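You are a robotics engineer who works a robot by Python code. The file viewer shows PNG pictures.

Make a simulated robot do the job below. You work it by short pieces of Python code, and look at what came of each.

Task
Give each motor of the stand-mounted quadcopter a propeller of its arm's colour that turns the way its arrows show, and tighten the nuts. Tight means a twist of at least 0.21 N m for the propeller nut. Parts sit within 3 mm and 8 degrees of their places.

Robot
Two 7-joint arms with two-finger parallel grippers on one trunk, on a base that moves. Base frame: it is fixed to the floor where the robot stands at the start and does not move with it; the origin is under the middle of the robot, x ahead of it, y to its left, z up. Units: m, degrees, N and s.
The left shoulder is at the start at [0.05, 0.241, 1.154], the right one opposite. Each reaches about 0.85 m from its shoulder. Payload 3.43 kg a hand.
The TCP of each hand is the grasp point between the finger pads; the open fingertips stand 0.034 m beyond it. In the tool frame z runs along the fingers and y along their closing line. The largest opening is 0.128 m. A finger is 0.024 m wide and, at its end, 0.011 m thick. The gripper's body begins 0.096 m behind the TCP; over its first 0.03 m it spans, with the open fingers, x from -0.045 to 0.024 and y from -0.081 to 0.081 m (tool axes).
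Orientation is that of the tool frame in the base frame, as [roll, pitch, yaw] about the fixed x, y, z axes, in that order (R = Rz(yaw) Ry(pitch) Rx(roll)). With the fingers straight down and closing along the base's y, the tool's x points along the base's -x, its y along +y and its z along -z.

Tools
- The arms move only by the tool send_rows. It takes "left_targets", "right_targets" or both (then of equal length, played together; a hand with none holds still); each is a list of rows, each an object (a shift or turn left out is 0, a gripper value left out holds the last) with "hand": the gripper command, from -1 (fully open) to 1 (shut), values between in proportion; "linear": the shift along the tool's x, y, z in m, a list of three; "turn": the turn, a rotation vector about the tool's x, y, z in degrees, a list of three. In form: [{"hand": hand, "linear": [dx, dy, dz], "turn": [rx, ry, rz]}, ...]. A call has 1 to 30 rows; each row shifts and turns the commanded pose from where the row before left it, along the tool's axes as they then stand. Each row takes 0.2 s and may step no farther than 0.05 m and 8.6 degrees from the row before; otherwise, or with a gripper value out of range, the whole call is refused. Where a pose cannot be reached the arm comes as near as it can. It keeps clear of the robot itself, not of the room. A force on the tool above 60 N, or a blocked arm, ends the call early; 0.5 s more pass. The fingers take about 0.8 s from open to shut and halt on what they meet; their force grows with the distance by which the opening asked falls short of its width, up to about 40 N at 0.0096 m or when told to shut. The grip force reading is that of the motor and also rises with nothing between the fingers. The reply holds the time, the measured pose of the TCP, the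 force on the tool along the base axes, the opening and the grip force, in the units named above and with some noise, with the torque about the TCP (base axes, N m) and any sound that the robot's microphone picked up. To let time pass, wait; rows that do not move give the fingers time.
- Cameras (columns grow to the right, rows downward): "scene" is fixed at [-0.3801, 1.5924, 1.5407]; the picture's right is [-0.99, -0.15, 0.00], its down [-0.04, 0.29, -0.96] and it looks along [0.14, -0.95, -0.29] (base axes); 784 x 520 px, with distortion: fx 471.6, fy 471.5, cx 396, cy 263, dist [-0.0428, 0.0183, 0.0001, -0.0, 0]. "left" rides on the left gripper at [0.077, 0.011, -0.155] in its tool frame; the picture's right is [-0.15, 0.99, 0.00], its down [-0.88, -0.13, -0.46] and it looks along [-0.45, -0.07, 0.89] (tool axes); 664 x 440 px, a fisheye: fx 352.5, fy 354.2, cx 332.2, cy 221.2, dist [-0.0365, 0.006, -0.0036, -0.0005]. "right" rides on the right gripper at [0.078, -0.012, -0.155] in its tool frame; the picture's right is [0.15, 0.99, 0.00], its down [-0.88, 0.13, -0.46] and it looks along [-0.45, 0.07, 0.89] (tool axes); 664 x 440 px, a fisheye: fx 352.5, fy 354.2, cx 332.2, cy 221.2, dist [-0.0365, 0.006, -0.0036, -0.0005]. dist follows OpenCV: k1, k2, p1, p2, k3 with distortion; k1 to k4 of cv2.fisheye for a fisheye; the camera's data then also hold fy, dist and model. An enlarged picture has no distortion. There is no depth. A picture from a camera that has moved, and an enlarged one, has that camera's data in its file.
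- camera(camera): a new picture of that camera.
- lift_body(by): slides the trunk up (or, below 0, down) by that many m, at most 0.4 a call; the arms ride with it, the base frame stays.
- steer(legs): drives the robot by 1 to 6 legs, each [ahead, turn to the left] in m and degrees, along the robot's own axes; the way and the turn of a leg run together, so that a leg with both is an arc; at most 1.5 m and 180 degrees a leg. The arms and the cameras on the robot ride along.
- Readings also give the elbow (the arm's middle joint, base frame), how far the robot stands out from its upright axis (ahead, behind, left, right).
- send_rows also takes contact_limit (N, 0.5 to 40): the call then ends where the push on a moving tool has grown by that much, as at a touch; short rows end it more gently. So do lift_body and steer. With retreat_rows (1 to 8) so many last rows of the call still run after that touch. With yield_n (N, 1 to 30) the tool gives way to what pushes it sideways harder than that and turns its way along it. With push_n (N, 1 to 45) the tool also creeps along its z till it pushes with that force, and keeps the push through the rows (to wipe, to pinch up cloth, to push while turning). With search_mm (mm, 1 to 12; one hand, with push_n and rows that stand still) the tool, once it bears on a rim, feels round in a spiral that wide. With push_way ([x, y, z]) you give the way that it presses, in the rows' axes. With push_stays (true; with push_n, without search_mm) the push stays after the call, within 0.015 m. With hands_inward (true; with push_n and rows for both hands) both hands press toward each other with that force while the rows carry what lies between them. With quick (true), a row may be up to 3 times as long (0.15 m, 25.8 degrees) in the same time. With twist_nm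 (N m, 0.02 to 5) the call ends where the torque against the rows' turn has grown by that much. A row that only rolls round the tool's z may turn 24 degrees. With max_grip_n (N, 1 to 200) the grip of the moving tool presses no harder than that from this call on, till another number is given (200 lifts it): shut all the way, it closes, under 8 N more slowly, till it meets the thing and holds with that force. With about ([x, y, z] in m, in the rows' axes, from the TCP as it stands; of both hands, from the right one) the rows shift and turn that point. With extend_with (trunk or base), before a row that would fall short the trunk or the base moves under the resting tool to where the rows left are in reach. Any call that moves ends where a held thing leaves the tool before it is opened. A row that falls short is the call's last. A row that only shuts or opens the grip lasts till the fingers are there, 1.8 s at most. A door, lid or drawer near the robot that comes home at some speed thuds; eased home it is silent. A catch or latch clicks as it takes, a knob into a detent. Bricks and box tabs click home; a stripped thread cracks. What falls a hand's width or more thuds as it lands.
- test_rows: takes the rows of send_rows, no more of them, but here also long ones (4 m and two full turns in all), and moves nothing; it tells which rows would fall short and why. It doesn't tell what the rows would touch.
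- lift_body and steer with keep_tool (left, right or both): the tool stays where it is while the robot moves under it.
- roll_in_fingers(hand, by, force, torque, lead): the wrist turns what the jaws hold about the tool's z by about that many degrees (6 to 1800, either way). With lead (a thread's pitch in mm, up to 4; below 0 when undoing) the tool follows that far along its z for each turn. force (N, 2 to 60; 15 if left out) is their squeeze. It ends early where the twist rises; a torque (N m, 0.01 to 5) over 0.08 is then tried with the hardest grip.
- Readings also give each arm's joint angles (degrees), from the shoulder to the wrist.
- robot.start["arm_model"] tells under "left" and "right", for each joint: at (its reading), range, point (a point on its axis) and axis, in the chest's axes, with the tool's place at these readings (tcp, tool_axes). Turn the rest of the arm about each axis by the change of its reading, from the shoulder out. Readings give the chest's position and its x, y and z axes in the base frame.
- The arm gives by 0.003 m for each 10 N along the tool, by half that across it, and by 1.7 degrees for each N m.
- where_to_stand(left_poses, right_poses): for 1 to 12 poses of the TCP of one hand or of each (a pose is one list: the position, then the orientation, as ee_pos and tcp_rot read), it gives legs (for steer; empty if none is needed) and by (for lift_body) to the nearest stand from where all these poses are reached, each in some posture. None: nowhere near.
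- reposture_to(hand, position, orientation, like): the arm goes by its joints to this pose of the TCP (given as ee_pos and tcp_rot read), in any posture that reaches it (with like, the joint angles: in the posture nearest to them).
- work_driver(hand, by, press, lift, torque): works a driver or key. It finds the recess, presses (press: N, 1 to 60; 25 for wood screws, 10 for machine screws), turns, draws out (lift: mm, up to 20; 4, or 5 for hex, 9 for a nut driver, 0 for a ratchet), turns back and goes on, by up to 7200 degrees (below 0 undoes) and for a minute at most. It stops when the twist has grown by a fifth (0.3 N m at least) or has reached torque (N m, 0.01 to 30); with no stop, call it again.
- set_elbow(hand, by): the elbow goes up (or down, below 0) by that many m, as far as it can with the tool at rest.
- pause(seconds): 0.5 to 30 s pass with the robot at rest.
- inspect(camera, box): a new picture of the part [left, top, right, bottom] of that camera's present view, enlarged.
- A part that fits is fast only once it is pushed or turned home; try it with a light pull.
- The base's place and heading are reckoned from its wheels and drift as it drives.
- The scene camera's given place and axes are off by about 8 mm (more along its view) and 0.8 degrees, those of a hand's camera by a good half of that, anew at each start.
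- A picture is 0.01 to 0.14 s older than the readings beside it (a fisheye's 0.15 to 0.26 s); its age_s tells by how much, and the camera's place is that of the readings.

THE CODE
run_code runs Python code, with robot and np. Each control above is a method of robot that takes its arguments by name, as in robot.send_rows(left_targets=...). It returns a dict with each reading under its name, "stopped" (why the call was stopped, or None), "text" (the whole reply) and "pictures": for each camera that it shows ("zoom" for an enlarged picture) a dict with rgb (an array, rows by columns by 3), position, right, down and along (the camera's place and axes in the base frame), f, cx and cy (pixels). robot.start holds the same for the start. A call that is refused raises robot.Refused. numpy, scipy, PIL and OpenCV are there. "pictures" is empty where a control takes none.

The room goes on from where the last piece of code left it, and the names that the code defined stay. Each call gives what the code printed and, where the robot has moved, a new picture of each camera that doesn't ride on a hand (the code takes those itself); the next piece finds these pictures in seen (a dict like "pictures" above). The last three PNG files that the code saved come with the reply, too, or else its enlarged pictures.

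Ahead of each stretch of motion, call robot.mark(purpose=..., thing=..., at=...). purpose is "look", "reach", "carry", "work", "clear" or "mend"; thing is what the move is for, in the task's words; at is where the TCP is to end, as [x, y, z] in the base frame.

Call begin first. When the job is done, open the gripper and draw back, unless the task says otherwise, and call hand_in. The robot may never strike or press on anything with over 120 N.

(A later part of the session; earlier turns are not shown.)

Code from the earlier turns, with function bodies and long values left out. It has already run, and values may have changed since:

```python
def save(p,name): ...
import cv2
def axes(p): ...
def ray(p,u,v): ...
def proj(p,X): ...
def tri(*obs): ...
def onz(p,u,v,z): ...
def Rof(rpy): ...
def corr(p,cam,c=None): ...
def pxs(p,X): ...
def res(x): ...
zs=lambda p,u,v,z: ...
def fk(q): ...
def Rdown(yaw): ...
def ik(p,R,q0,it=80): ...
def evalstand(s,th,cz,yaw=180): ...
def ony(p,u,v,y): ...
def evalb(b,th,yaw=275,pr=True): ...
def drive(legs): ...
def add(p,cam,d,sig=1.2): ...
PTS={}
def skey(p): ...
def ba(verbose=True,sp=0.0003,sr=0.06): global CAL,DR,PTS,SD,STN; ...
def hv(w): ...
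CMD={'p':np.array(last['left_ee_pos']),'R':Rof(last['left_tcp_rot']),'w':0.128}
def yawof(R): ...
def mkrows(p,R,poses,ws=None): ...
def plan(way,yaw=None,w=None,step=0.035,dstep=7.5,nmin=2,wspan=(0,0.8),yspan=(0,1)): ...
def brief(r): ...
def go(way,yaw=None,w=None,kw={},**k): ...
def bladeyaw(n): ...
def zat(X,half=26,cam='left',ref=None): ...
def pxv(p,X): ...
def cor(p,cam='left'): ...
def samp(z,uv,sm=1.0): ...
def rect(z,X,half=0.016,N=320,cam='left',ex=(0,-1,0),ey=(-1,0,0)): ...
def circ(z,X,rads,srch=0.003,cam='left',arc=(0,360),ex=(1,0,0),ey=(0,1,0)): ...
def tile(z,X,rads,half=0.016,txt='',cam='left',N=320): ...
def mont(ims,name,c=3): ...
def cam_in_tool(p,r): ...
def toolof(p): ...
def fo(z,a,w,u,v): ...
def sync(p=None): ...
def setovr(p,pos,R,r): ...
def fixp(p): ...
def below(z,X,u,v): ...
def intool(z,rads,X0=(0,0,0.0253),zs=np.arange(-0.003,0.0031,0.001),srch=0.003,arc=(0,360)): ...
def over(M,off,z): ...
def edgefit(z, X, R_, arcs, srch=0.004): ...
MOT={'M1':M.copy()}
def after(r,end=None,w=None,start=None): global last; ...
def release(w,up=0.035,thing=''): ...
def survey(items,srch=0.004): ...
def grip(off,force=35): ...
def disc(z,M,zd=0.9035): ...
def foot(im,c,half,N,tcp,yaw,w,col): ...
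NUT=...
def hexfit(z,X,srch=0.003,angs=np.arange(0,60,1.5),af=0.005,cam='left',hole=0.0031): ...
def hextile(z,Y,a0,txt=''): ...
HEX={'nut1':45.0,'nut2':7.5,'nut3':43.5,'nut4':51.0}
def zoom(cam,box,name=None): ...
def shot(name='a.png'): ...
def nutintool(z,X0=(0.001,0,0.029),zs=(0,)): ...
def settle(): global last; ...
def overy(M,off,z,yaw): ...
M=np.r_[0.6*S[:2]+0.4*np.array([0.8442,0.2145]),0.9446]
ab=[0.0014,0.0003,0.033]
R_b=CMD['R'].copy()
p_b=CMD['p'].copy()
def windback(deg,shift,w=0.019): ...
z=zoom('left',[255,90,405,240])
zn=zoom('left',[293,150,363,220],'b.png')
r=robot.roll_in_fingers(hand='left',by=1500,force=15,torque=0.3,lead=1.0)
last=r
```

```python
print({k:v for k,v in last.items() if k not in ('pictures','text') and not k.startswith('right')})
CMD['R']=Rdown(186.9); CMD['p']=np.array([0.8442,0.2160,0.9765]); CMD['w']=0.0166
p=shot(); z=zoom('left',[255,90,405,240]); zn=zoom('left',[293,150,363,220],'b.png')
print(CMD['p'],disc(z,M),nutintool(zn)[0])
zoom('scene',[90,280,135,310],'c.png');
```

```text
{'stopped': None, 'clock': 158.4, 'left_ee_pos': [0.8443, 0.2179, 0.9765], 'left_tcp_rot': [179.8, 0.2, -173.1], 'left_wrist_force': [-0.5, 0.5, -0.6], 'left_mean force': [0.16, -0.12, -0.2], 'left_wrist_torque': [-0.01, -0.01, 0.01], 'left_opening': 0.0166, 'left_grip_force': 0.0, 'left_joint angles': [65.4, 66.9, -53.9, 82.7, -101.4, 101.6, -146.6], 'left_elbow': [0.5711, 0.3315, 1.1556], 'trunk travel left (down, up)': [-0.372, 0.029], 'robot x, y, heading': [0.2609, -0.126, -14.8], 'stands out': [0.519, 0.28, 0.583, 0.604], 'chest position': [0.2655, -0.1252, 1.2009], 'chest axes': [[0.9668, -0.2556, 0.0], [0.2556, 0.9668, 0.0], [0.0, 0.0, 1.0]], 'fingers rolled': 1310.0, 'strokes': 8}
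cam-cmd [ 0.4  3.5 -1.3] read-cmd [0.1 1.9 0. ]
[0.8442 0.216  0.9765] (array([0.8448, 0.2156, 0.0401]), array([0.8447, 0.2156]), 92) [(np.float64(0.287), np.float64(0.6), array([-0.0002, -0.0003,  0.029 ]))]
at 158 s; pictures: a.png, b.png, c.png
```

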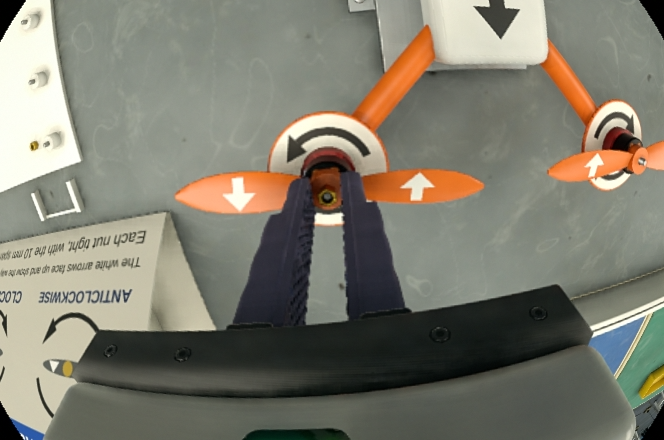

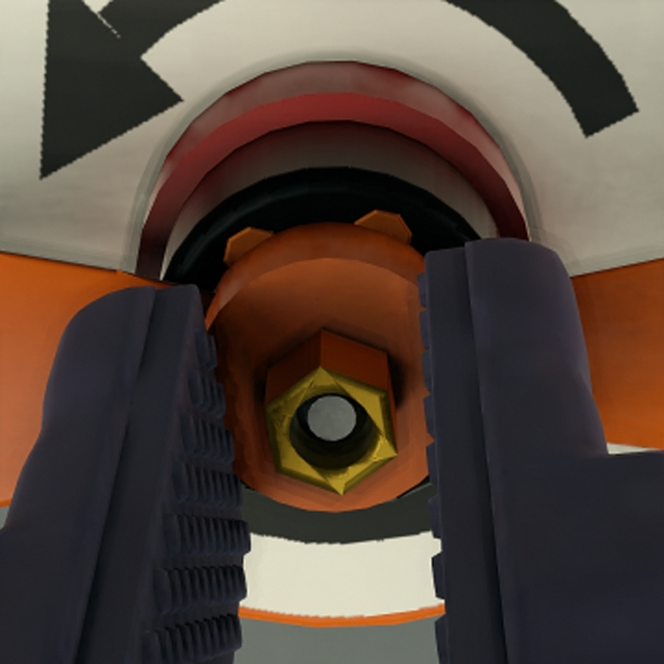

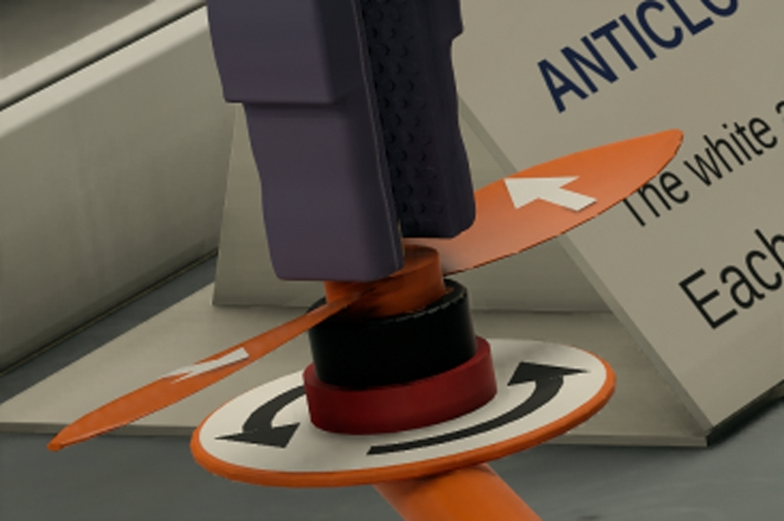

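```python
windback(240,np.array([0.0002,0,0.0006]),w=0.018)
r=robot.send_rows(left_targets=[{'hand':1.0}],max_grip_n=200); after(r,(CMD['p'],CMD['R']),0.0)
def turn(deg,step,twist,lead=0.001):
    global last
    n=int(round(deg/step)); y0=yawof(CMD['R'])
    rows=[{'turn':[0,0,step],'linear':[0,0,lead*step/360 if step<8.5 else 0]} for i in range(n)]
    r=robot.send_rows(left_targets=rows,twist_nm=twist); last=r; brief(r)
    d=(y0-r['left_tcp_rot'][2]+5)%360-5; print('turned',round(d,1),'q7',r['left_joint angles'][6])
    CMD['R']=Rdown(y0-(d if r['stopped'] else n*step)); CMD['p'][2]-=(lead*d/360 if step<8.5 else 0); return r
r=turn(180,6,0.12)
settle(); brief(last)
p=shot(None); zn=zoom('left',[293,150,363,220],'b.png'); print(nutintool(zn)[0])
```

```text
t 161.5 pos [0.8443, 0.2178, 0.9761] rot [179.9, -0.2, 67.4] F [0.7, -0.2, -0.2] T [-0.04, 0.04, -0.02] open 0.0182 grip 0.0 stopped None
t 162.0 pos [0.8444, 0.2176, 0.976] rot [179.9, -0.3, 66.8] F [0.2, -0.4, 0.3] T [-0.04, -0.01, -0.01] open 0.0091 grip 40.2 stopped None
t 168.4 pos [0.8445, 0.2182, 0.9751] rot [-179.6, 0.1, -103.1] F [-0.6, -0.3, 0.5] T [0.03, 0.0, -0.14] open 0.0091 grip 40.3 stopped stopped in row 30 (left hand): the torque grew by the amount asked; the commanded pose is now the measured one
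turned 170.0 q7 -77.0
t 168.9 pos [0.8445, 0.2182, 0.9751] rot [-179.5, 0.0, -103.0] F [-1.3, 0.3, 0.1] T [0.04, 0.0, -0.07] open 0.0091 grip 40.2 stopped None
cam-cmd [ 0.6  3.2 -1.5] read-cmd [ 0.1  2.2 -1.5]
[(np.float64(0.249), np.float64(-8.0), array([-0.001 , -0.0026,  0.029 ]))]
at 169 s; pictures: scene, b.png
```

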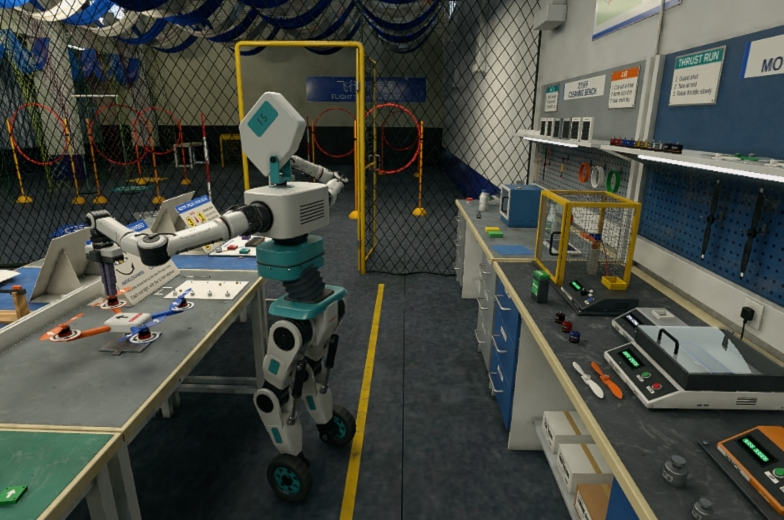

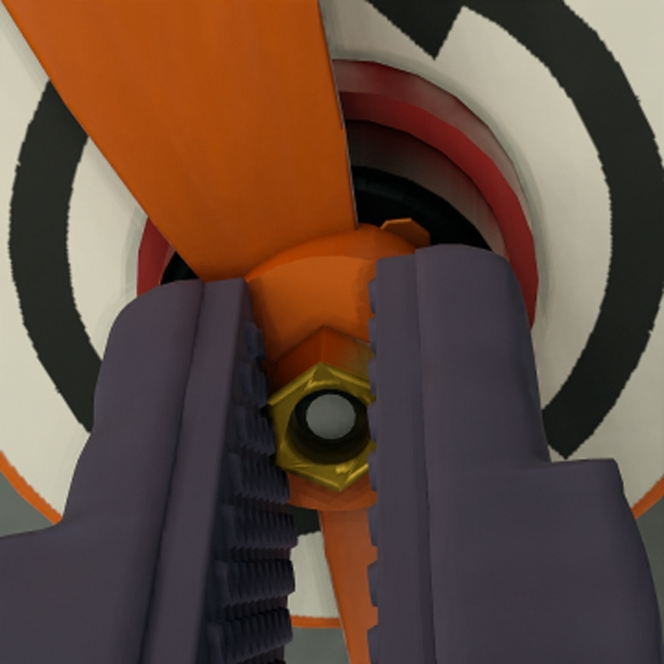

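```python
def tq(n=3):
    ts=[]
    for i in range(n): ts.append(settle()['left_wrist_torque'][2])
    return np.mean(ts),ts
for i in range(4):
    r=robot.send_rows(left_targets=[{'turn':[0,0,1.0]}]*3); last=r; brief(r); CMD['R']=Rdown(yawof(CMD['R'])-3)
    if r['left_wrist_torque'][2]>0.24 or r['stopped']: break
print(tq(2))
p=shot(None); zn=zoom('left',[293,150,363,220],'b.png')
```

```text
t 170.3 pos [0.8446, 0.2183, 0.9751] rot [-179.8, 0.0, -105.9] F [0.4, 0.1, 0.5] T [0.02, 0.05, 0.11] open 0.0091 grip 40.4 stopped None
t 171.2 pos [0.8445, 0.2183, 0.9751] rot [-179.6, -0.1, -108.4] F [2.9, -0.1, 0.4] T [-0.04, -0.06, 0.21] open 0.0091 grip 40.2 stopped None
t 172.1 pos [0.8446, 0.2183, 0.9751] rot [-179.7, -0.1, -111.4] F [-0.4, -1.4, -1.0] T [-0.01, -0.04, 0.23] open 0.0092 grip 40.0 stopped None
t 172.9 pos [0.8448, 0.2183, 0.9751] rot [-179.9, -0.1, -114.3] F [0.2, -1.4, 0.2] T [0.1, 0.08, 0.25] open 0.0092 grip 40.3 stopped None
(np.float64(0.195), [0.16, 0.23])
cam-cmd [-0.4  2.7 -1.7] read-cmd [ 0.4  2.3 -1.5]
at 174 s; pictures: scene, b.png
```

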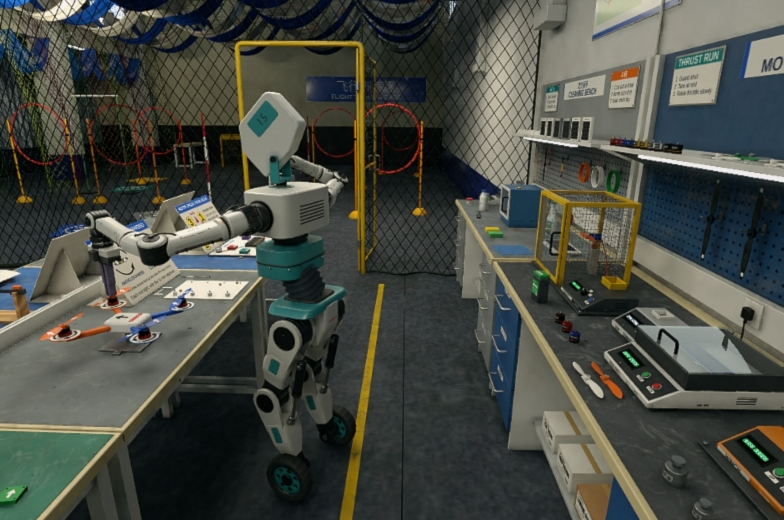

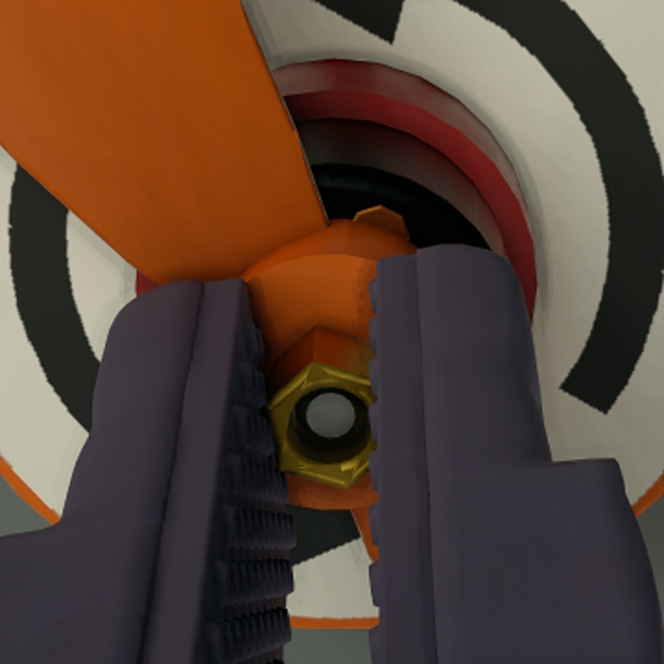

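```python
ims=[]
for i in range(4):
    r=robot.send_rows(left_targets=[{'turn':[0,0,1.5]}]*2); last=r; brief(r); CMD['R']=Rdown(yawof(CMD['R'])-3)
    p=shot(None); zn=zoom('left',[293,150,363,220]); ims.append(np.asarray(zn['rgb'])[300:540,210:450])
    if r['left_wrist_torque'][2]>0.31 or r['stopped'] or r['left_opening']>0.0102: break
print(tq(2))
mont([cv2.resize(i,(480,480),interpolation=cv2.INTER_CUBIC) for i in ims],'b.png',2)
```

```text
t 174.6 pos [0.8447, 0.2182, 0.9752] rot [-179.9, 0.2, -117.3] F [-1.4, 1.2, -0.4] T [0.04, 0.06, 0.28] open 0.0093 grip 40.0 stopped None
cam-cmd [-0.3  3.1 -1.7] read-cmd [ 0.3  2.2 -1.4]
t 175.3 pos [0.8448, 0.218, 0.9752] rot [-180.0, 0.1, -120.3] F [1.4, 1.0, 0.4] T [0.0, -0.04, 0.24] open 0.0094 grip 39.8 stopped None
cam-cmd [-0.4  1.8 -1.8] read-cmd [ 0.4  2.  -1.4]
t 175.9 pos [0.8445, 0.218, 0.9752] rot [-179.6, 0.1, -123.3] F [2.8, 0.1, -0.2] T [0.04, -0.06, 0.23] open 0.0096 grip 39.6 stopped None
cam-cmd [-1.   2.9 -1.6] read-cmd [ 0.1  2.  -1.4]
t 176.5 pos [0.8444, 0.2179, 0.9753] rot [-179.5, 0.1, -126.4] F [2.3, 1.0, -0.9] T [0.05, -0.02, 0.22] open 0.0097 grip 39.7 stopped None
cam-cmd [-0.8  3.1 -1.2] read-cmd [ 0.   1.9 -1.3]
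(np.float64(0.165), [0.16, 0.17])
at 177 s; pictures: scene, b.png
```

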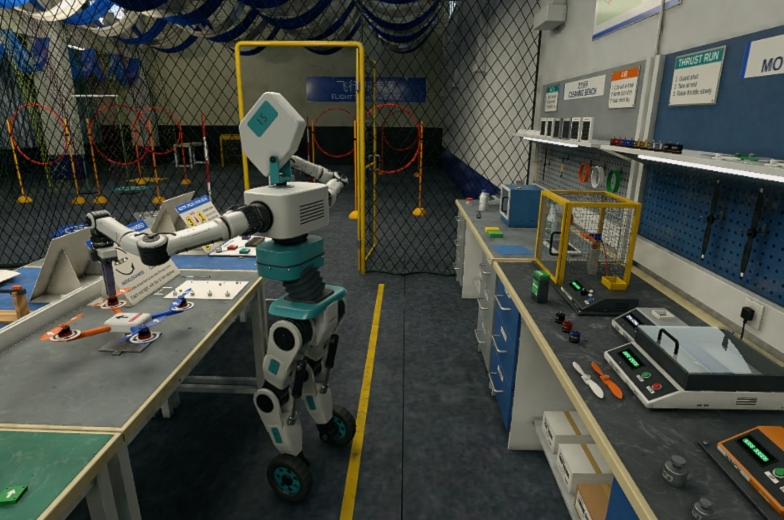

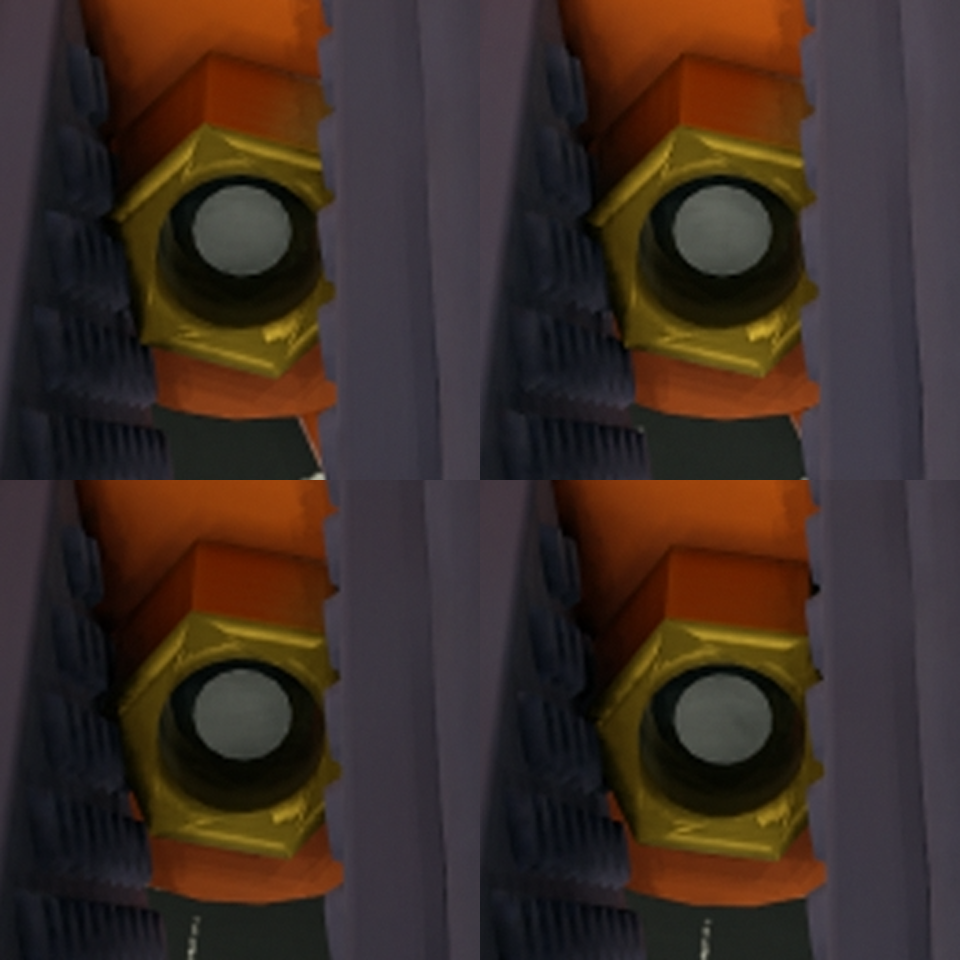

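```python
Rr_=robot.camera(camera='right')['pictures']['right']
X3=np.array([0.810,-0.135,0.8332])
zr=zat(X3,24,'right',Rr_); save(zr,'a.png')
zs_=zoom('scene',[168,282,198,302],'b.png')
print(pxv(cor(zr,'right'),X3),pxv(cor(zr,'right'),PTS['pegD']))
zr2=zoom('right',[425,270,495,340],'c.png')
```

```text
[307.2367 313.0868] [531.3438 338.3416]
at 177 s; pictures: a.png, b.png, c.png
```

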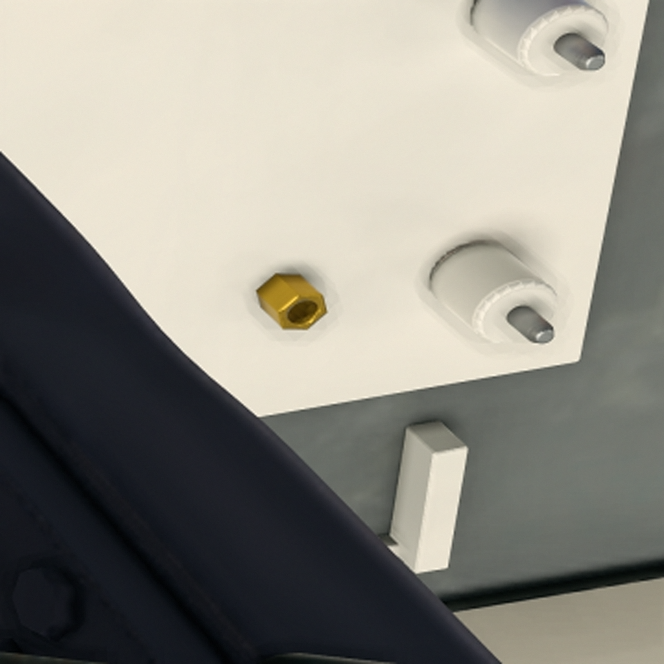

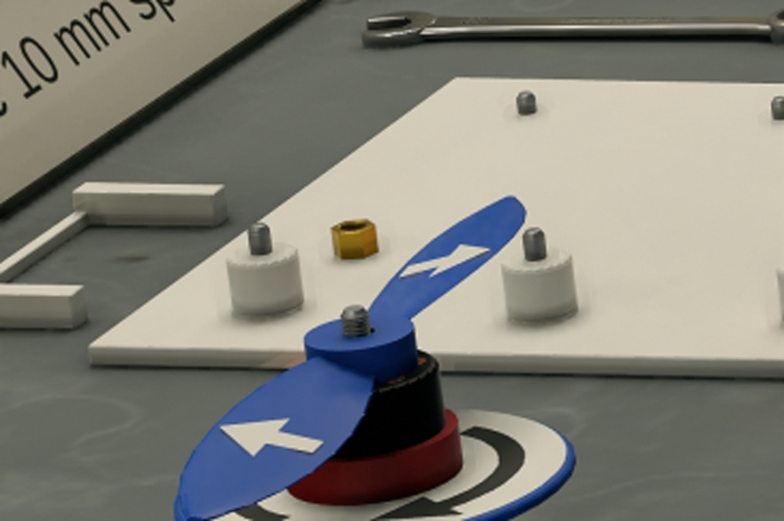

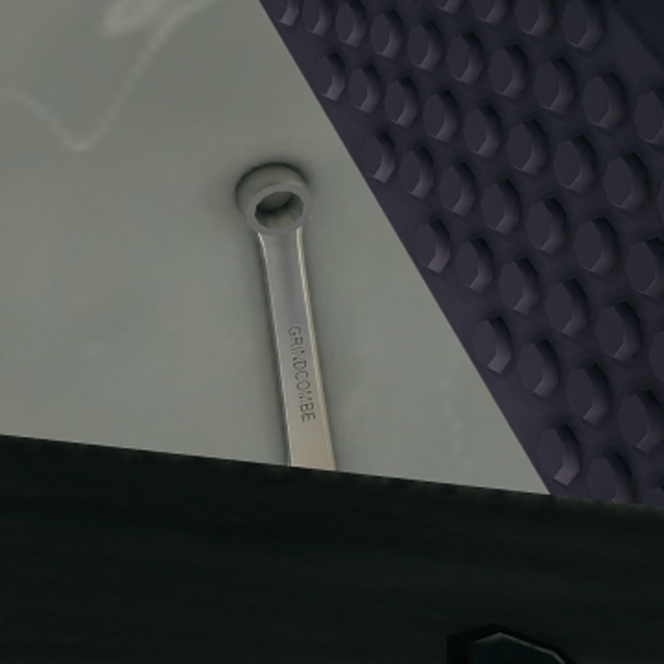

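```python
off=PTS['pegD'][:2]-onz(cor(zr,'right'),543,336,0.8482)[:2]; print(off)
Y0=onz(cor(zr,'right'),303,311,0.8325)
sc,a0,Y=hexfit(zr,Y0,srch=0.0015,cam='right'); print(sc,a0,Y,Y[:2]+off)
offs=np.array([0.8109,-0.0942])-onz(corr(zs_,'scene'),259,225,0.8482)[:2]; Ys=onz(corr(zs_,'scene'),354,224,0.8325); print(Ys[:2]+offs)
im=tile(zr,Y,[0.0031],0.011,cam='right');mont([im,tile(zs_,Ys,[0.0031],0.011,cam='scene')],'a.png',2)
NUT['nut3']=np.r_[Y[:2]+off,0.8332]; HEX['nut3']=a0
```

```text
[ 0.002  -0.0008]
0.24407296273636755 52.5 [ 0.81   -0.1358  0.8325] [ 0.812  -0.1366]
[ 0.8127 -0.1376]
at 177 s; pictures: a.png
```

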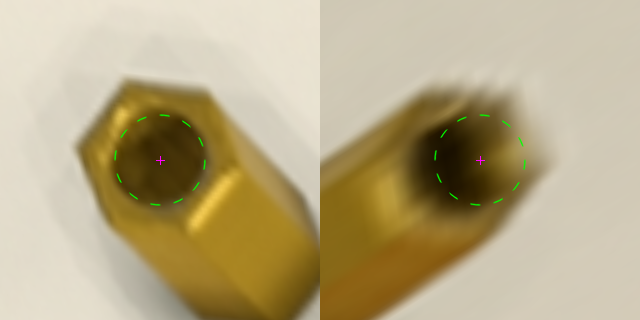

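```python
CMD['p']=np.array([0.8444,0.2160,0.9755]); NUTYAW={}
release(0.022,up=0.03,thing='propeller nut')
settle(); p=shot(None); z=zoom('left',[255,90,405,240]); zn=zoom('left',[293,140,363,210],'c.png')
sc,a0,Y=hexfit(zn,np.array([0.8443,0.2158,0.9477])); print('M3 nut',sc,a0,Y,disc(z,MOT['M3'])); NUTYAW['M3']=a0
def reachnut(n,yaw,way,w=0.022,zz=0.8625,bias=(0,-0.002)):
    N_=NUT[n]+np.r_[bias,0]
    robot.mark(purpose='reach',thing='propeller nut',at=[float(N_[0]),float(N_[1]),zz])
    r=go(way+[[N_[0],N_[1],0.895],[N_[0],N_[1],0.875]],yaw=yaw,w=w,yspan=(0,0.85),step=0.042,dstep=8.4); settle()
    p=shot(); z=zoom('left',[290,145,370,225],'b.png'); pt,Rt=toolof(z)
    sc,a0,Y=hexfit(z,N_,srch=0.005); print('nut in tool',Rt.T@(Y-pt),round(sc,2),a0,Y); return Y,a0,z
Y,a0,z=reachnut('nut3',322.5,[[0.835,0.15,1.015],[0.815,-0.07,0.96]])
```

```text
t 179.7 pos [0.8451, 0.219, 1.0051] rot [-179.5, 0.0, -126.9] F [-0.2, 0.2, -0.4] T [0.0, 0.0, -0.02] open 0.0219 grip 0.0 stopped None
cam-cmd [0.8 4.4 0.8] read-cmd [-0.1  2.3  0.4]
M3 nut 0.26786275912679053 37.5 [0.8446 0.2151 0.9477] (array([0.8448, 0.2154, 0.04  ]), array([0.8448, 0.2154]), 115)
t 183.8 pos [0.8138, -0.1374, 0.8756] rot [179.8, -0.3, -37.1] F [-0.6, -0.9, 0.2] T [-0.02, 0.03, 0.0] open 0.0219 grip 0.1 stopped None
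cam-cmd [1.2 1.6 0.7] read-cmd [1.8 1.2 0.7]
nut in tool [-0.0019 -0.0003  0.0418] 0.34 52.5 [ 0.8107 -0.1374  0.8332]
at 184 s; pictures: scene, c.png, a.png, b.png
```

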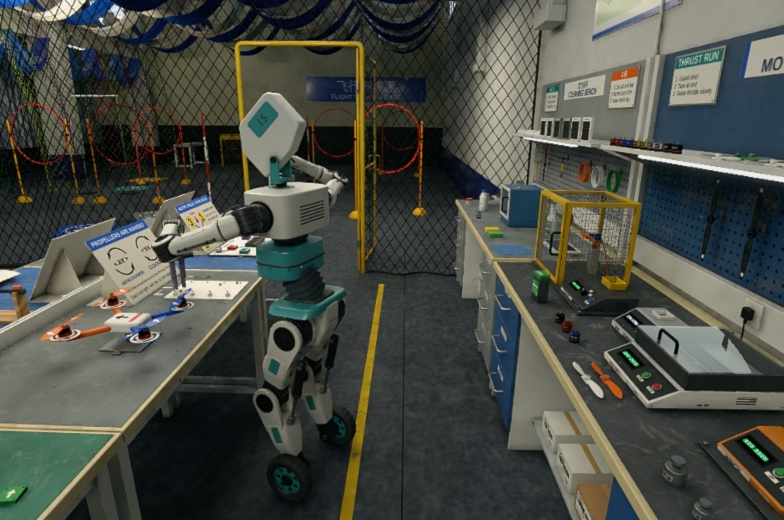

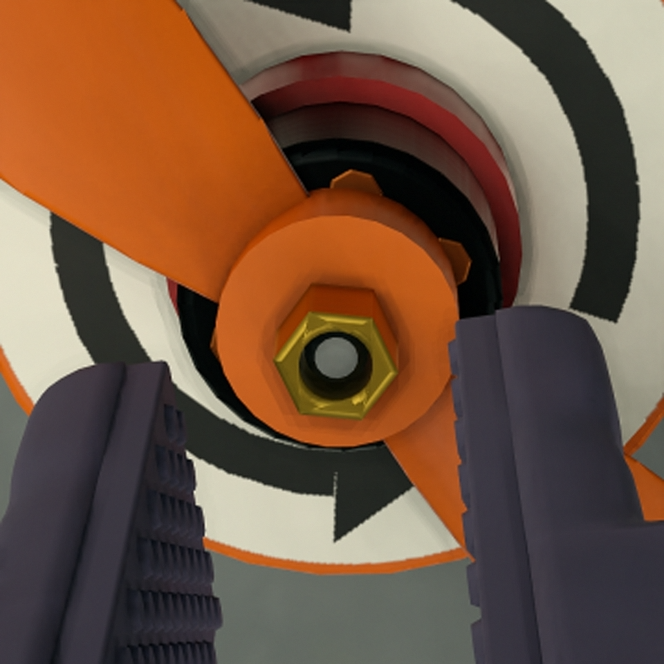

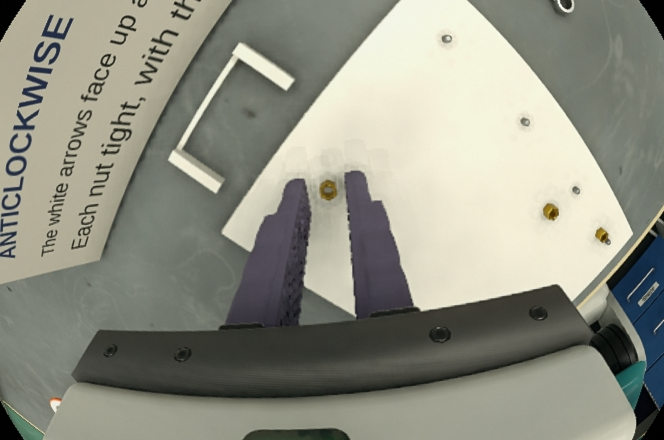

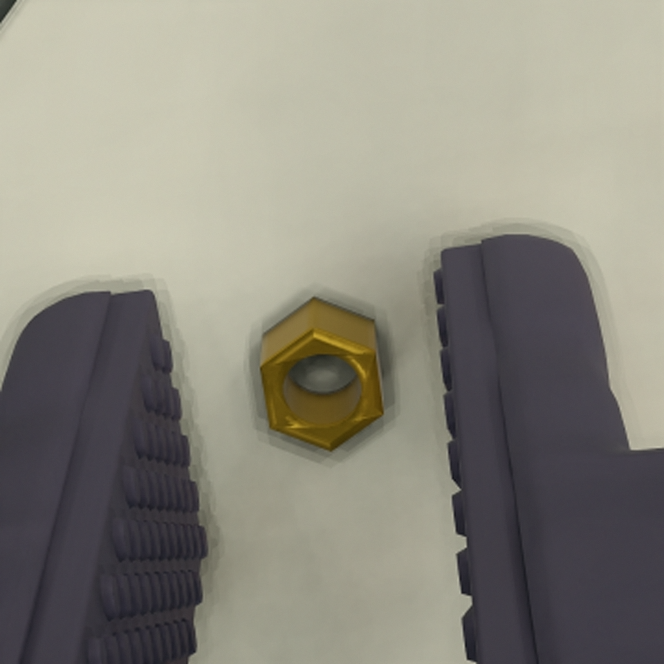

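```python
def picknut(Y,a0,zz=0.862,dx=-0.0003):
    y=yawof(CMD['R']); y2=y+((a0+90-y+30)%60-30); e=Y[:2]+(Rdown(y2)@[dx,0.0001,0])[:2]
    go([np.r_[e,0.869],np.r_[e,zz]],yaw=y2,step=0.006,w=0.018)
    grip([0,0,0],force=25)
    p=shot(None); z=zoom('left',[293,150,363,220],'b.png'); o=nutintool(z,X0=(0,0,0.030))[0]; print(o); return o[0][2]
nut=picknut(Y,a0,0.8618)
```

```text
t 185.3 pos [0.8132, -0.1353, 0.8617] rot [-179.7, 0.0, -37.1] F [-0.5, 0.2, -0.2] T [0.01, -0.05, -0.01] open 0.0181 grip 0.1 stopped None
t 186.3 pos [0.8132, -0.135, 0.8618] rot [179.9, -0.3, -37.1] F [-0.1, -0.7, 1.5] T [-0.02, -0.02, -0.02] open 0.0094 grip 26.9 stopped None
cam-cmd [2.9 1.6 0.8] read-cmd [2.8 2.3 0. ]
[(np.float64(0.233), np.float64(-1.8), array([-0.0013, -0.0001,  0.03  ]))]
at 186 s; pictures: scene, b.png
```

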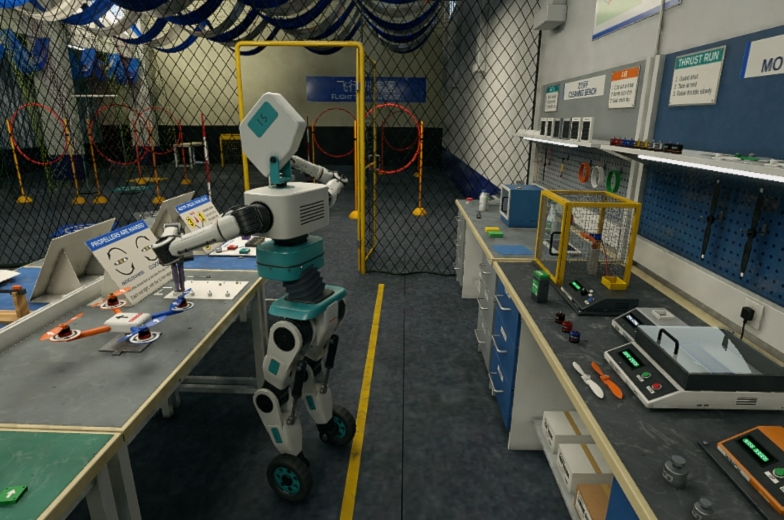

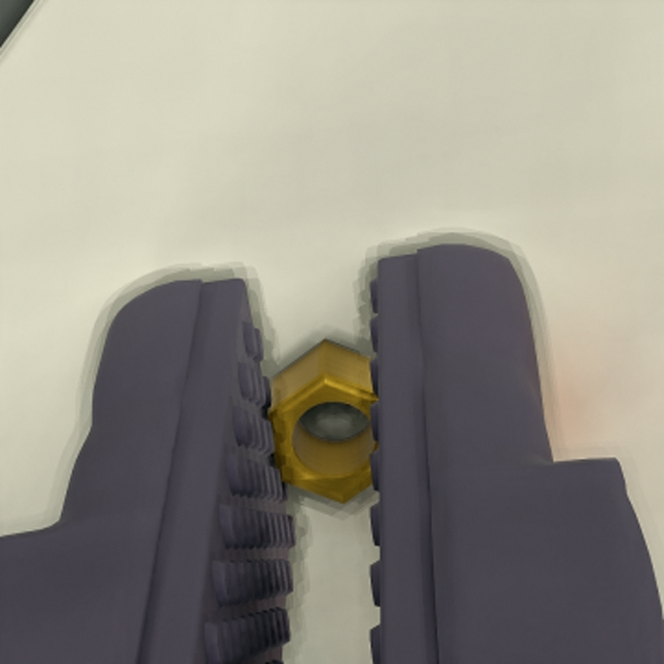

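```python
nut=np.array([-0.0011,-0.0001,0.0295])
def carrynut(M,YW,mid):
    robot.mark(purpose='carry',thing='propeller nut',at=[float(M[0]),float(M[1]),0.982])
    e=overy(M,nut,1.003,YW); d=e-np.array(mid[-1]); d[2]=0; d/=np.linalg.norm(d)
    way=[CMD['p']+[0,0.001,0.035]]+mid+[e-0.012*d+[0,0,0.013],e]
    rows,end=plan(way,yaw=YW,yspan=(0.04,0.98),dstep=8.55,step=0.045); t=robot.test_rows(left_targets=rows)['text']; print(len(rows),t)
    if 'every row' not in t: return None
    r=robot.send_rows(left_targets=rows); after(r,end); print(r['left_joint angles']); settle()
    p=shot(); z=zoom('left',[255,90,405,240]); zn=zoom('left',[293,150,363,220],'b.png')
    D=disc(z,M); print(M,D,nutintool(zn,X0=nut)[0],'shaft predicted',pxv(cor(zn),np.r_[D[1],0.9446])); return D,zn
M=MOT['M4']+[0,-0.001,0]
D,zn=carrynut(M,515,[[0.80,-0.06,0.97],[0.79,0.18,1.03],[0.805,0.38,1.028]])
```

```text
30 every row is in reach
t 192.7 pos [0.8161, 0.466, 1.0021] rot [180.0, 0.3, 155.2] F [-0.1, -0.3, 0.2] T [-0.01, 0.0, 0.03] open 0.0091 grip 26.6 stopped None
[77.7, 76.5, -61.6, 45.9, -103.5, 99.6, 137.4]
cam-cmd [-0.   2.4 -0.9] read-cmd [ 0.3  1.  -0.5]
[0.8167 0.4643 0.9446] (array([0.8163, 0.4635, 0.0402]), array([0.8161, 0.4635]), 111) [(np.float64(0.307), np.float64(-0.8), array([-0.0012, -0.0002,  0.0295]))] shaft predicted [326.5407 307.0405]
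at 193 s; pictures: scene, a.png, b.png
```

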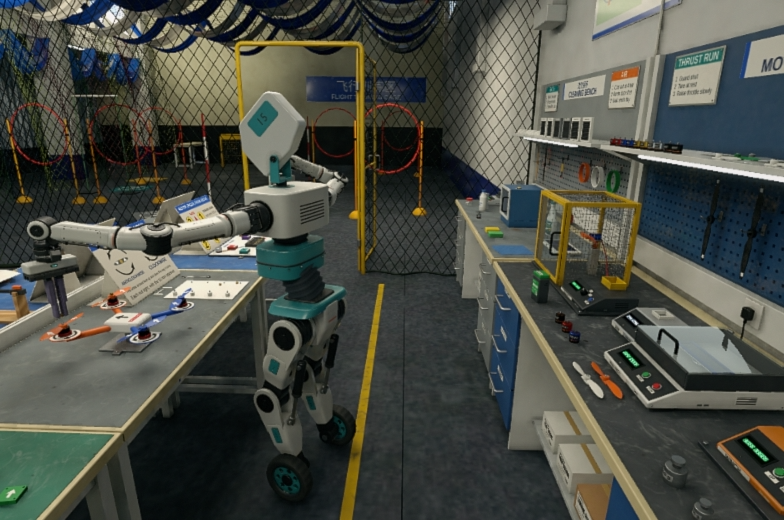

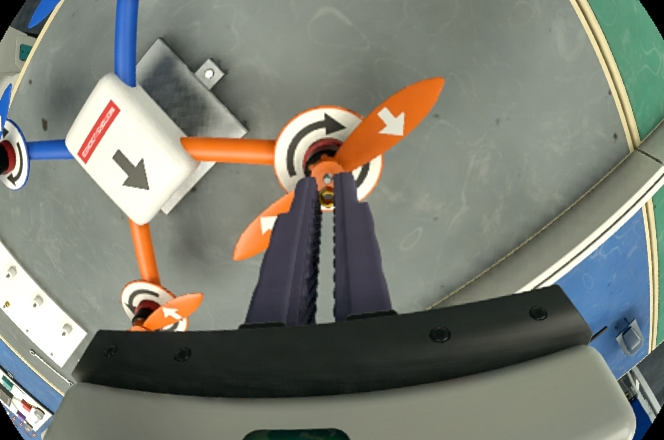

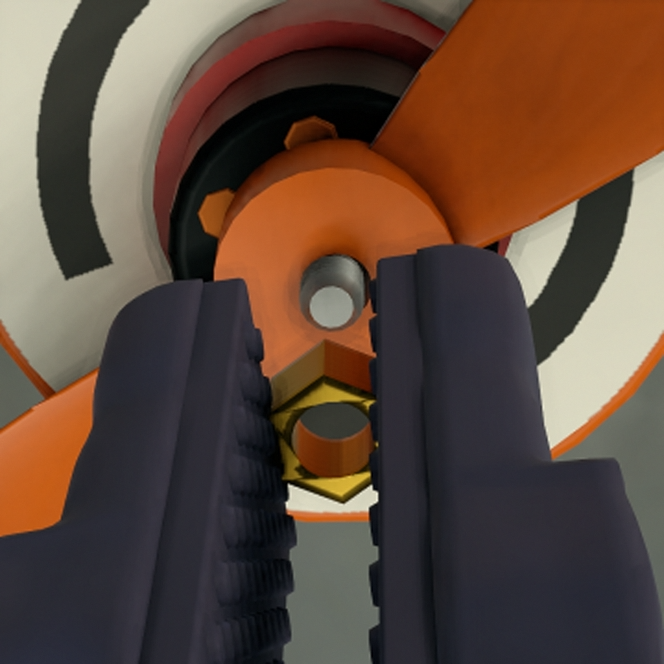

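```python
def setnut(zn,u,v,D,nut):
    S=onz(cor(zn),u,v,0.9446); M=np.r_[0.75*S[:2]+0.25*D[1],0.9446]; print('shaft',S,M)
    r=go([over(M,nut,0.995),over(M,nut,0.978)],step=0.0055,kw=dict(contact_limit=3))
    p=shot(None); z=zoom('left',[293,150,363,220],'b.png'); print(nutintool(z,X0=nut)[0]); return M,r
nut=np.array([-0.0012,-0.0002,0.0295])
M,r=setnut(zn,331,307,D,nut)
zoom('scene',[42,312,87,342],'c.png');
```

```text
shaft [0.8163 0.4638 0.9446] [0.8162 0.4637 0.9446]
t 195.1 pos [0.8152, 0.4668, 0.9807] rot [179.9, 0.3, 155.5] F [0.8, -0.1, 0.9] T [-0.01, -0.05, -0.02] open 0.0095 grip 22.9 stopped stopped in row 6 (left hand): the force on the tool changed by as much as was asked; the commanded pose now lies on the row's line, as far along as the tool got
cam-cmd [-0.1  3.5  0.5] read-cmd [-0.   2.4  0. ]
[(np.float64(0.281), np.float64(0.7), array([-0.0005,  0.0004,  0.0295]))]
at 195 s; pictures: scene, b.png, c.png
```

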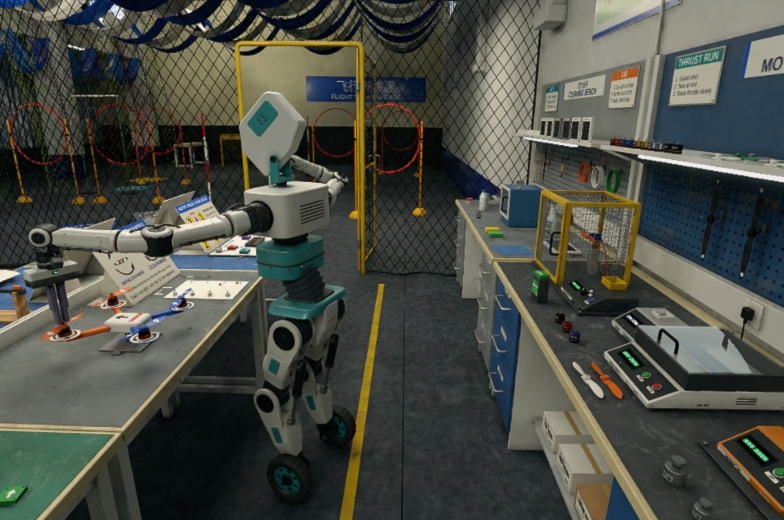

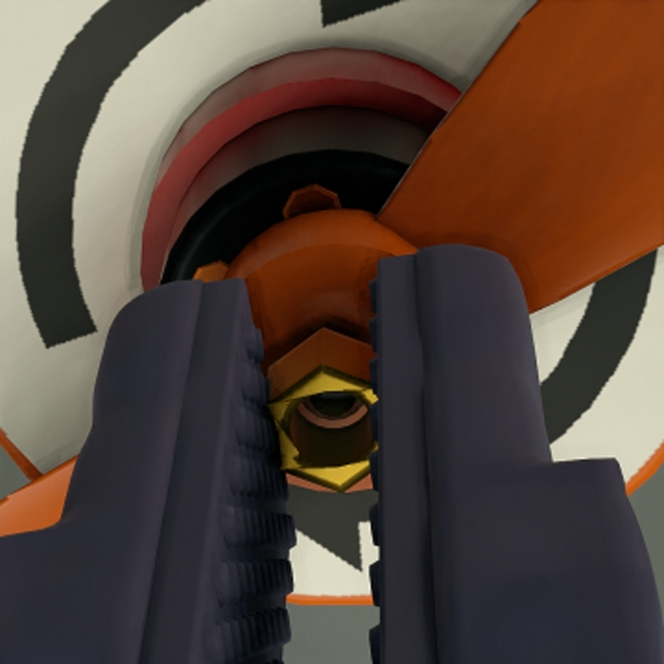

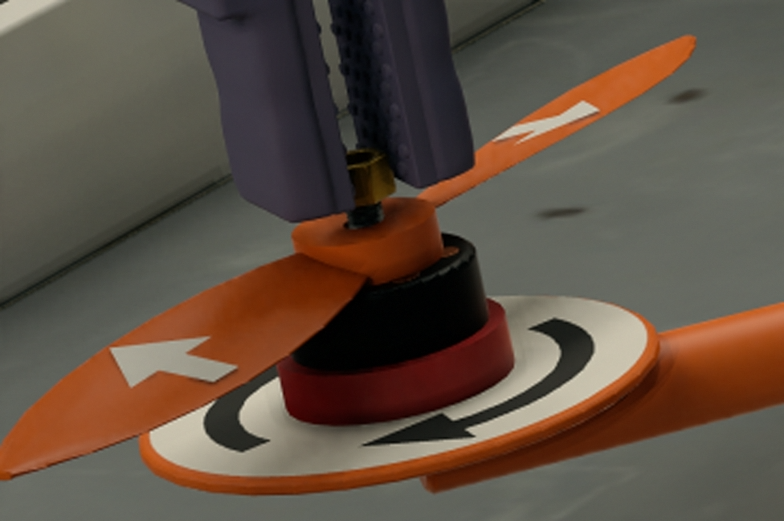

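```python
def firststroke(M,ab,deg=300):
    global last
    robot.mark(purpose='work',thing='propeller nut',at=[float(M[0]),float(M[1]),0.977])
    R_b=CMD['R'].copy(); p_b=CMD['p'].copy(); y=yawof(R_b); ab=np.array(ab)
    r=robot.send_rows(left_targets=[{'turn':[0,0,15.0]}]*int(deg/15),about=ab.tolist(),push_n=4,twist_nm=0.15); last=r; brief(r)
    if r['stopped']: return r
    CMD['R']=Rdown(y-deg); CMD['p']=p_b+R_b@ab-CMD['R']@ab; CMD['p'][2]=r['left_ee_pos'][2]-0.003
    sh=CMD['R']@np.r_[ab[:2],0]; sh[2]=0.003
    windback(deg,sh,w=0.017); settle()
    p=shot(None); z=zoom('left',[255,90,405,240]); zn=zoom('left',[293,150,363,220],'b.png')
    print(CMD['p'],disc(z,M),nutintool(zn,X0=(0,0,0.0295))[0]); return r
r=firststroke(M,[-0.0003,0.0003,0.033])
zoom('scene',[42,312,87,342],'c.png');
```

```text
t 199.6 pos [0.8139, 0.4672, 0.9803] rot [-179.7, 0.4, -145.0] F [0.3, 1.7, 5.5] T [0.12, -0.04, 0.0] open 0.0095 grip 22.6 stopped None
t 203.7 pos [0.8146, 0.4651, 0.9813] rot [179.8, 0.3, 155.6] F [0.6, 0.3, -0.6] T [0.02, 0.04, -0.02] open 0.0174 grip 0.0 stopped None
cam-cmd [-0.9  0.9  1.2] read-cmd [-1.1  0.7  0.9]
[0.8156 0.4646 0.9803] (array([0.8163, 0.4648, 0.0399]), array([0.8164, 0.4648]), 105) [(np.float64(0.373), np.float64(-0.7), array([-0.0001,  0.0008,  0.0295]))]
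at 204 s; pictures: scene, b.png, c.png
```

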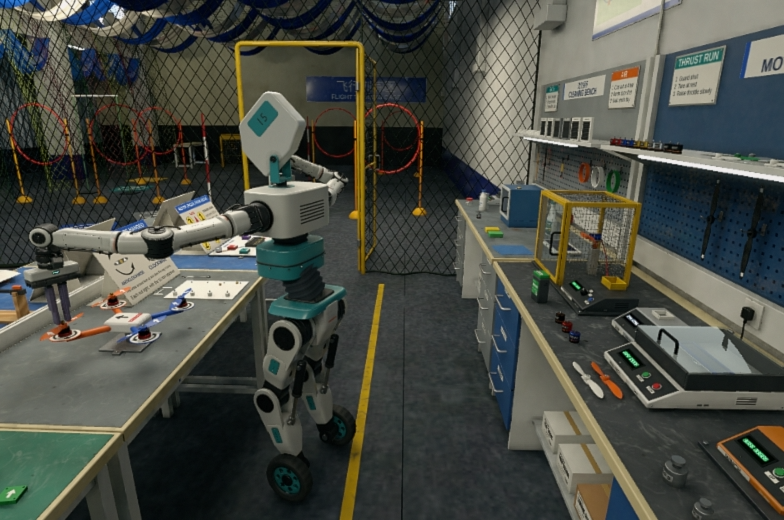

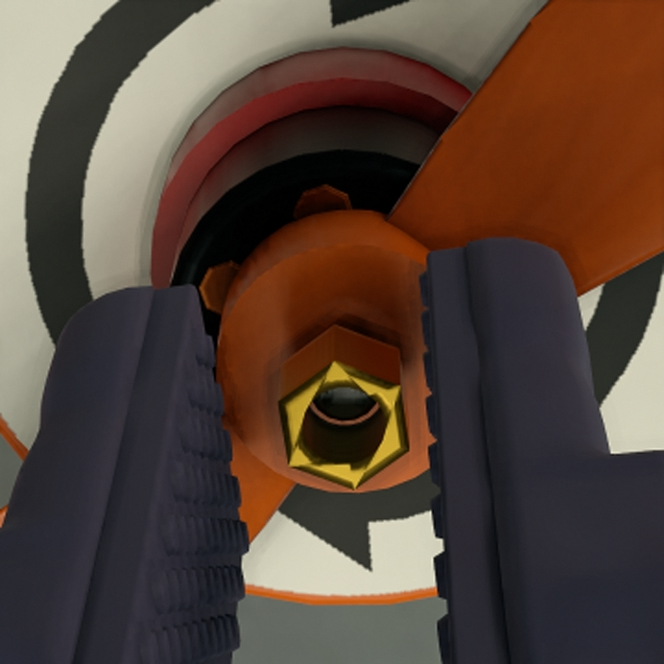

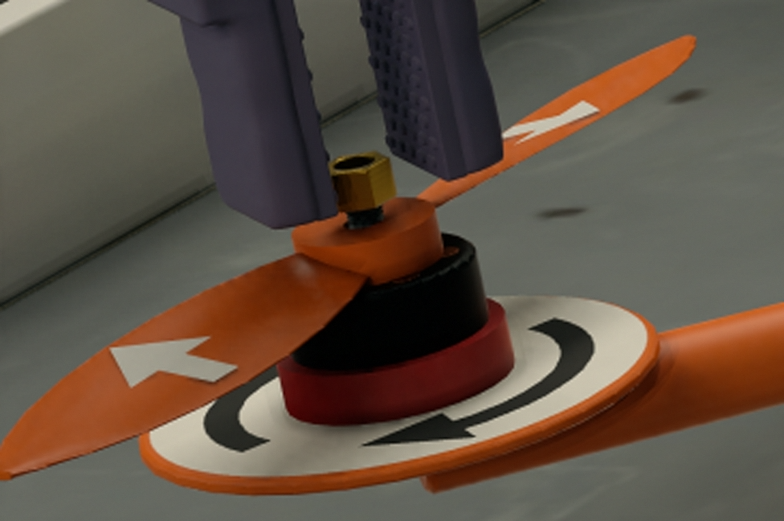

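```python
def stroke(deg=300,twist=0.12,pre=None,step=23.5):
    global last
    y0=yawof(CMD['R']); n=int(np.ceil(deg/step)); rows=[]
    if pre is not None:
        rows.append({'linear':list(map(float,pre))}); CMD['p']=CMD['p']+CMD['R']@np.array(pre)
    rows+=[{'hand':1.0}]+[{'turn':[0,0,deg/n]}]*n
    r=robot.send_rows(left_targets=rows,twist_nm=twist,max_grip_n=200); last=r; brief(r); CMD['w']=0
    CMD['R']=Rdown(r['left_tcp_rot'][2] if r['stopped'] else y0-deg); return r
def rundown(k,pre=None,sink=0.0007):
    for i in range(k):
        r=stroke(pre=pre if i==0 else None)
        if r['stopped']: return r
        windback(300,np.array([0,0,-sink]),w=0.017)
    return r
r=rundown(4,pre=[0.0,0.0007,0.0003])
settle(); p=shot(None); z=zoom('left',[255,90,405,240]); zn=zoom('left',[293,150,363,220],'b.png')
print(CMD['p'],disc(z,M),nutintool(zn,X0=(0,0,0.0295))[0])
zoom('scene',[42,312,87,342],'c.png');
```

```text
t 208.7 pos [0.8145, 0.4664, 0.9809] rot [-179.8, 0.3, -145.1] F [-0.1, -0.9, -1.2] T [-0.04, -0.01, -0.05] open 0.009 grip 40.3 stopped None
t 213.2 pos [0.8151, 0.4659, 0.9807] rot [179.9, 0.2, 155.3] F [0.0, -0.2, 0.0] T [0.03, 0.02, 0.01] open 0.017 grip 0.2 stopped None
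t 216.9 pos [0.8151, 0.4664, 0.9805] rot [-179.7, -0.1, -145.0] F [0.5, -3.6, -0.2] T [-0.08, 0.02, -0.01] open 0.0091 grip 40.6 stopped None
t 221.0 pos [0.8153, 0.4676, 0.9813] rot [179.9, 0.5, 155.7] F [-0.8, -0.1, -0.4] T [-0.02, -0.01, 0.0] open 0.0169 grip 0.1 stopped None
t 224.7 pos [0.8161, 0.4664, 0.9794] rot [-179.6, 0.0, -145.1] F [-1.8, -2.9, -0.1] T [0.0, 0.06, 0.01] open 0.0089 grip 40.6 stopped None
t 229.0 pos [0.8159, 0.4669, 0.9794] rot [-179.8, 0.5, 155.5] F [-0.2, 0.2, 0.1] T [-0.01, 0.01, -0.01] open 0.0166 grip 0.0 stopped None
t 232.7 pos [0.8157, 0.4662, 0.9785] rot [-179.9, -0.1, -145.2] F [-1.3, -2.5, 0.2] T [-0.12, 0.14, 0.02] open 0.0091 grip 39.8 stopped None
t 237.0 pos [0.8146, 0.4675, 0.9791] rot [179.9, 0.4, 155.3] F [-0.3, -0.3, -0.4] T [0.02, 0.04, 0.02] open 0.0171 grip 0.1 stopped None
cam-cmd [-1.1  1.9  1.3] read-cmd [-1.4  2.4  1.9]
[0.8159 0.4652 0.9772] (array([0.8159, 0.4641, 0.0398]), array([0.8162, 0.4641]), 105) [(np.float64(0.346), np.float64(-0.7), array([ 0.    , -0.0007,  0.0295]))]
at 237 s; pictures: scene, b.png, c.png
```

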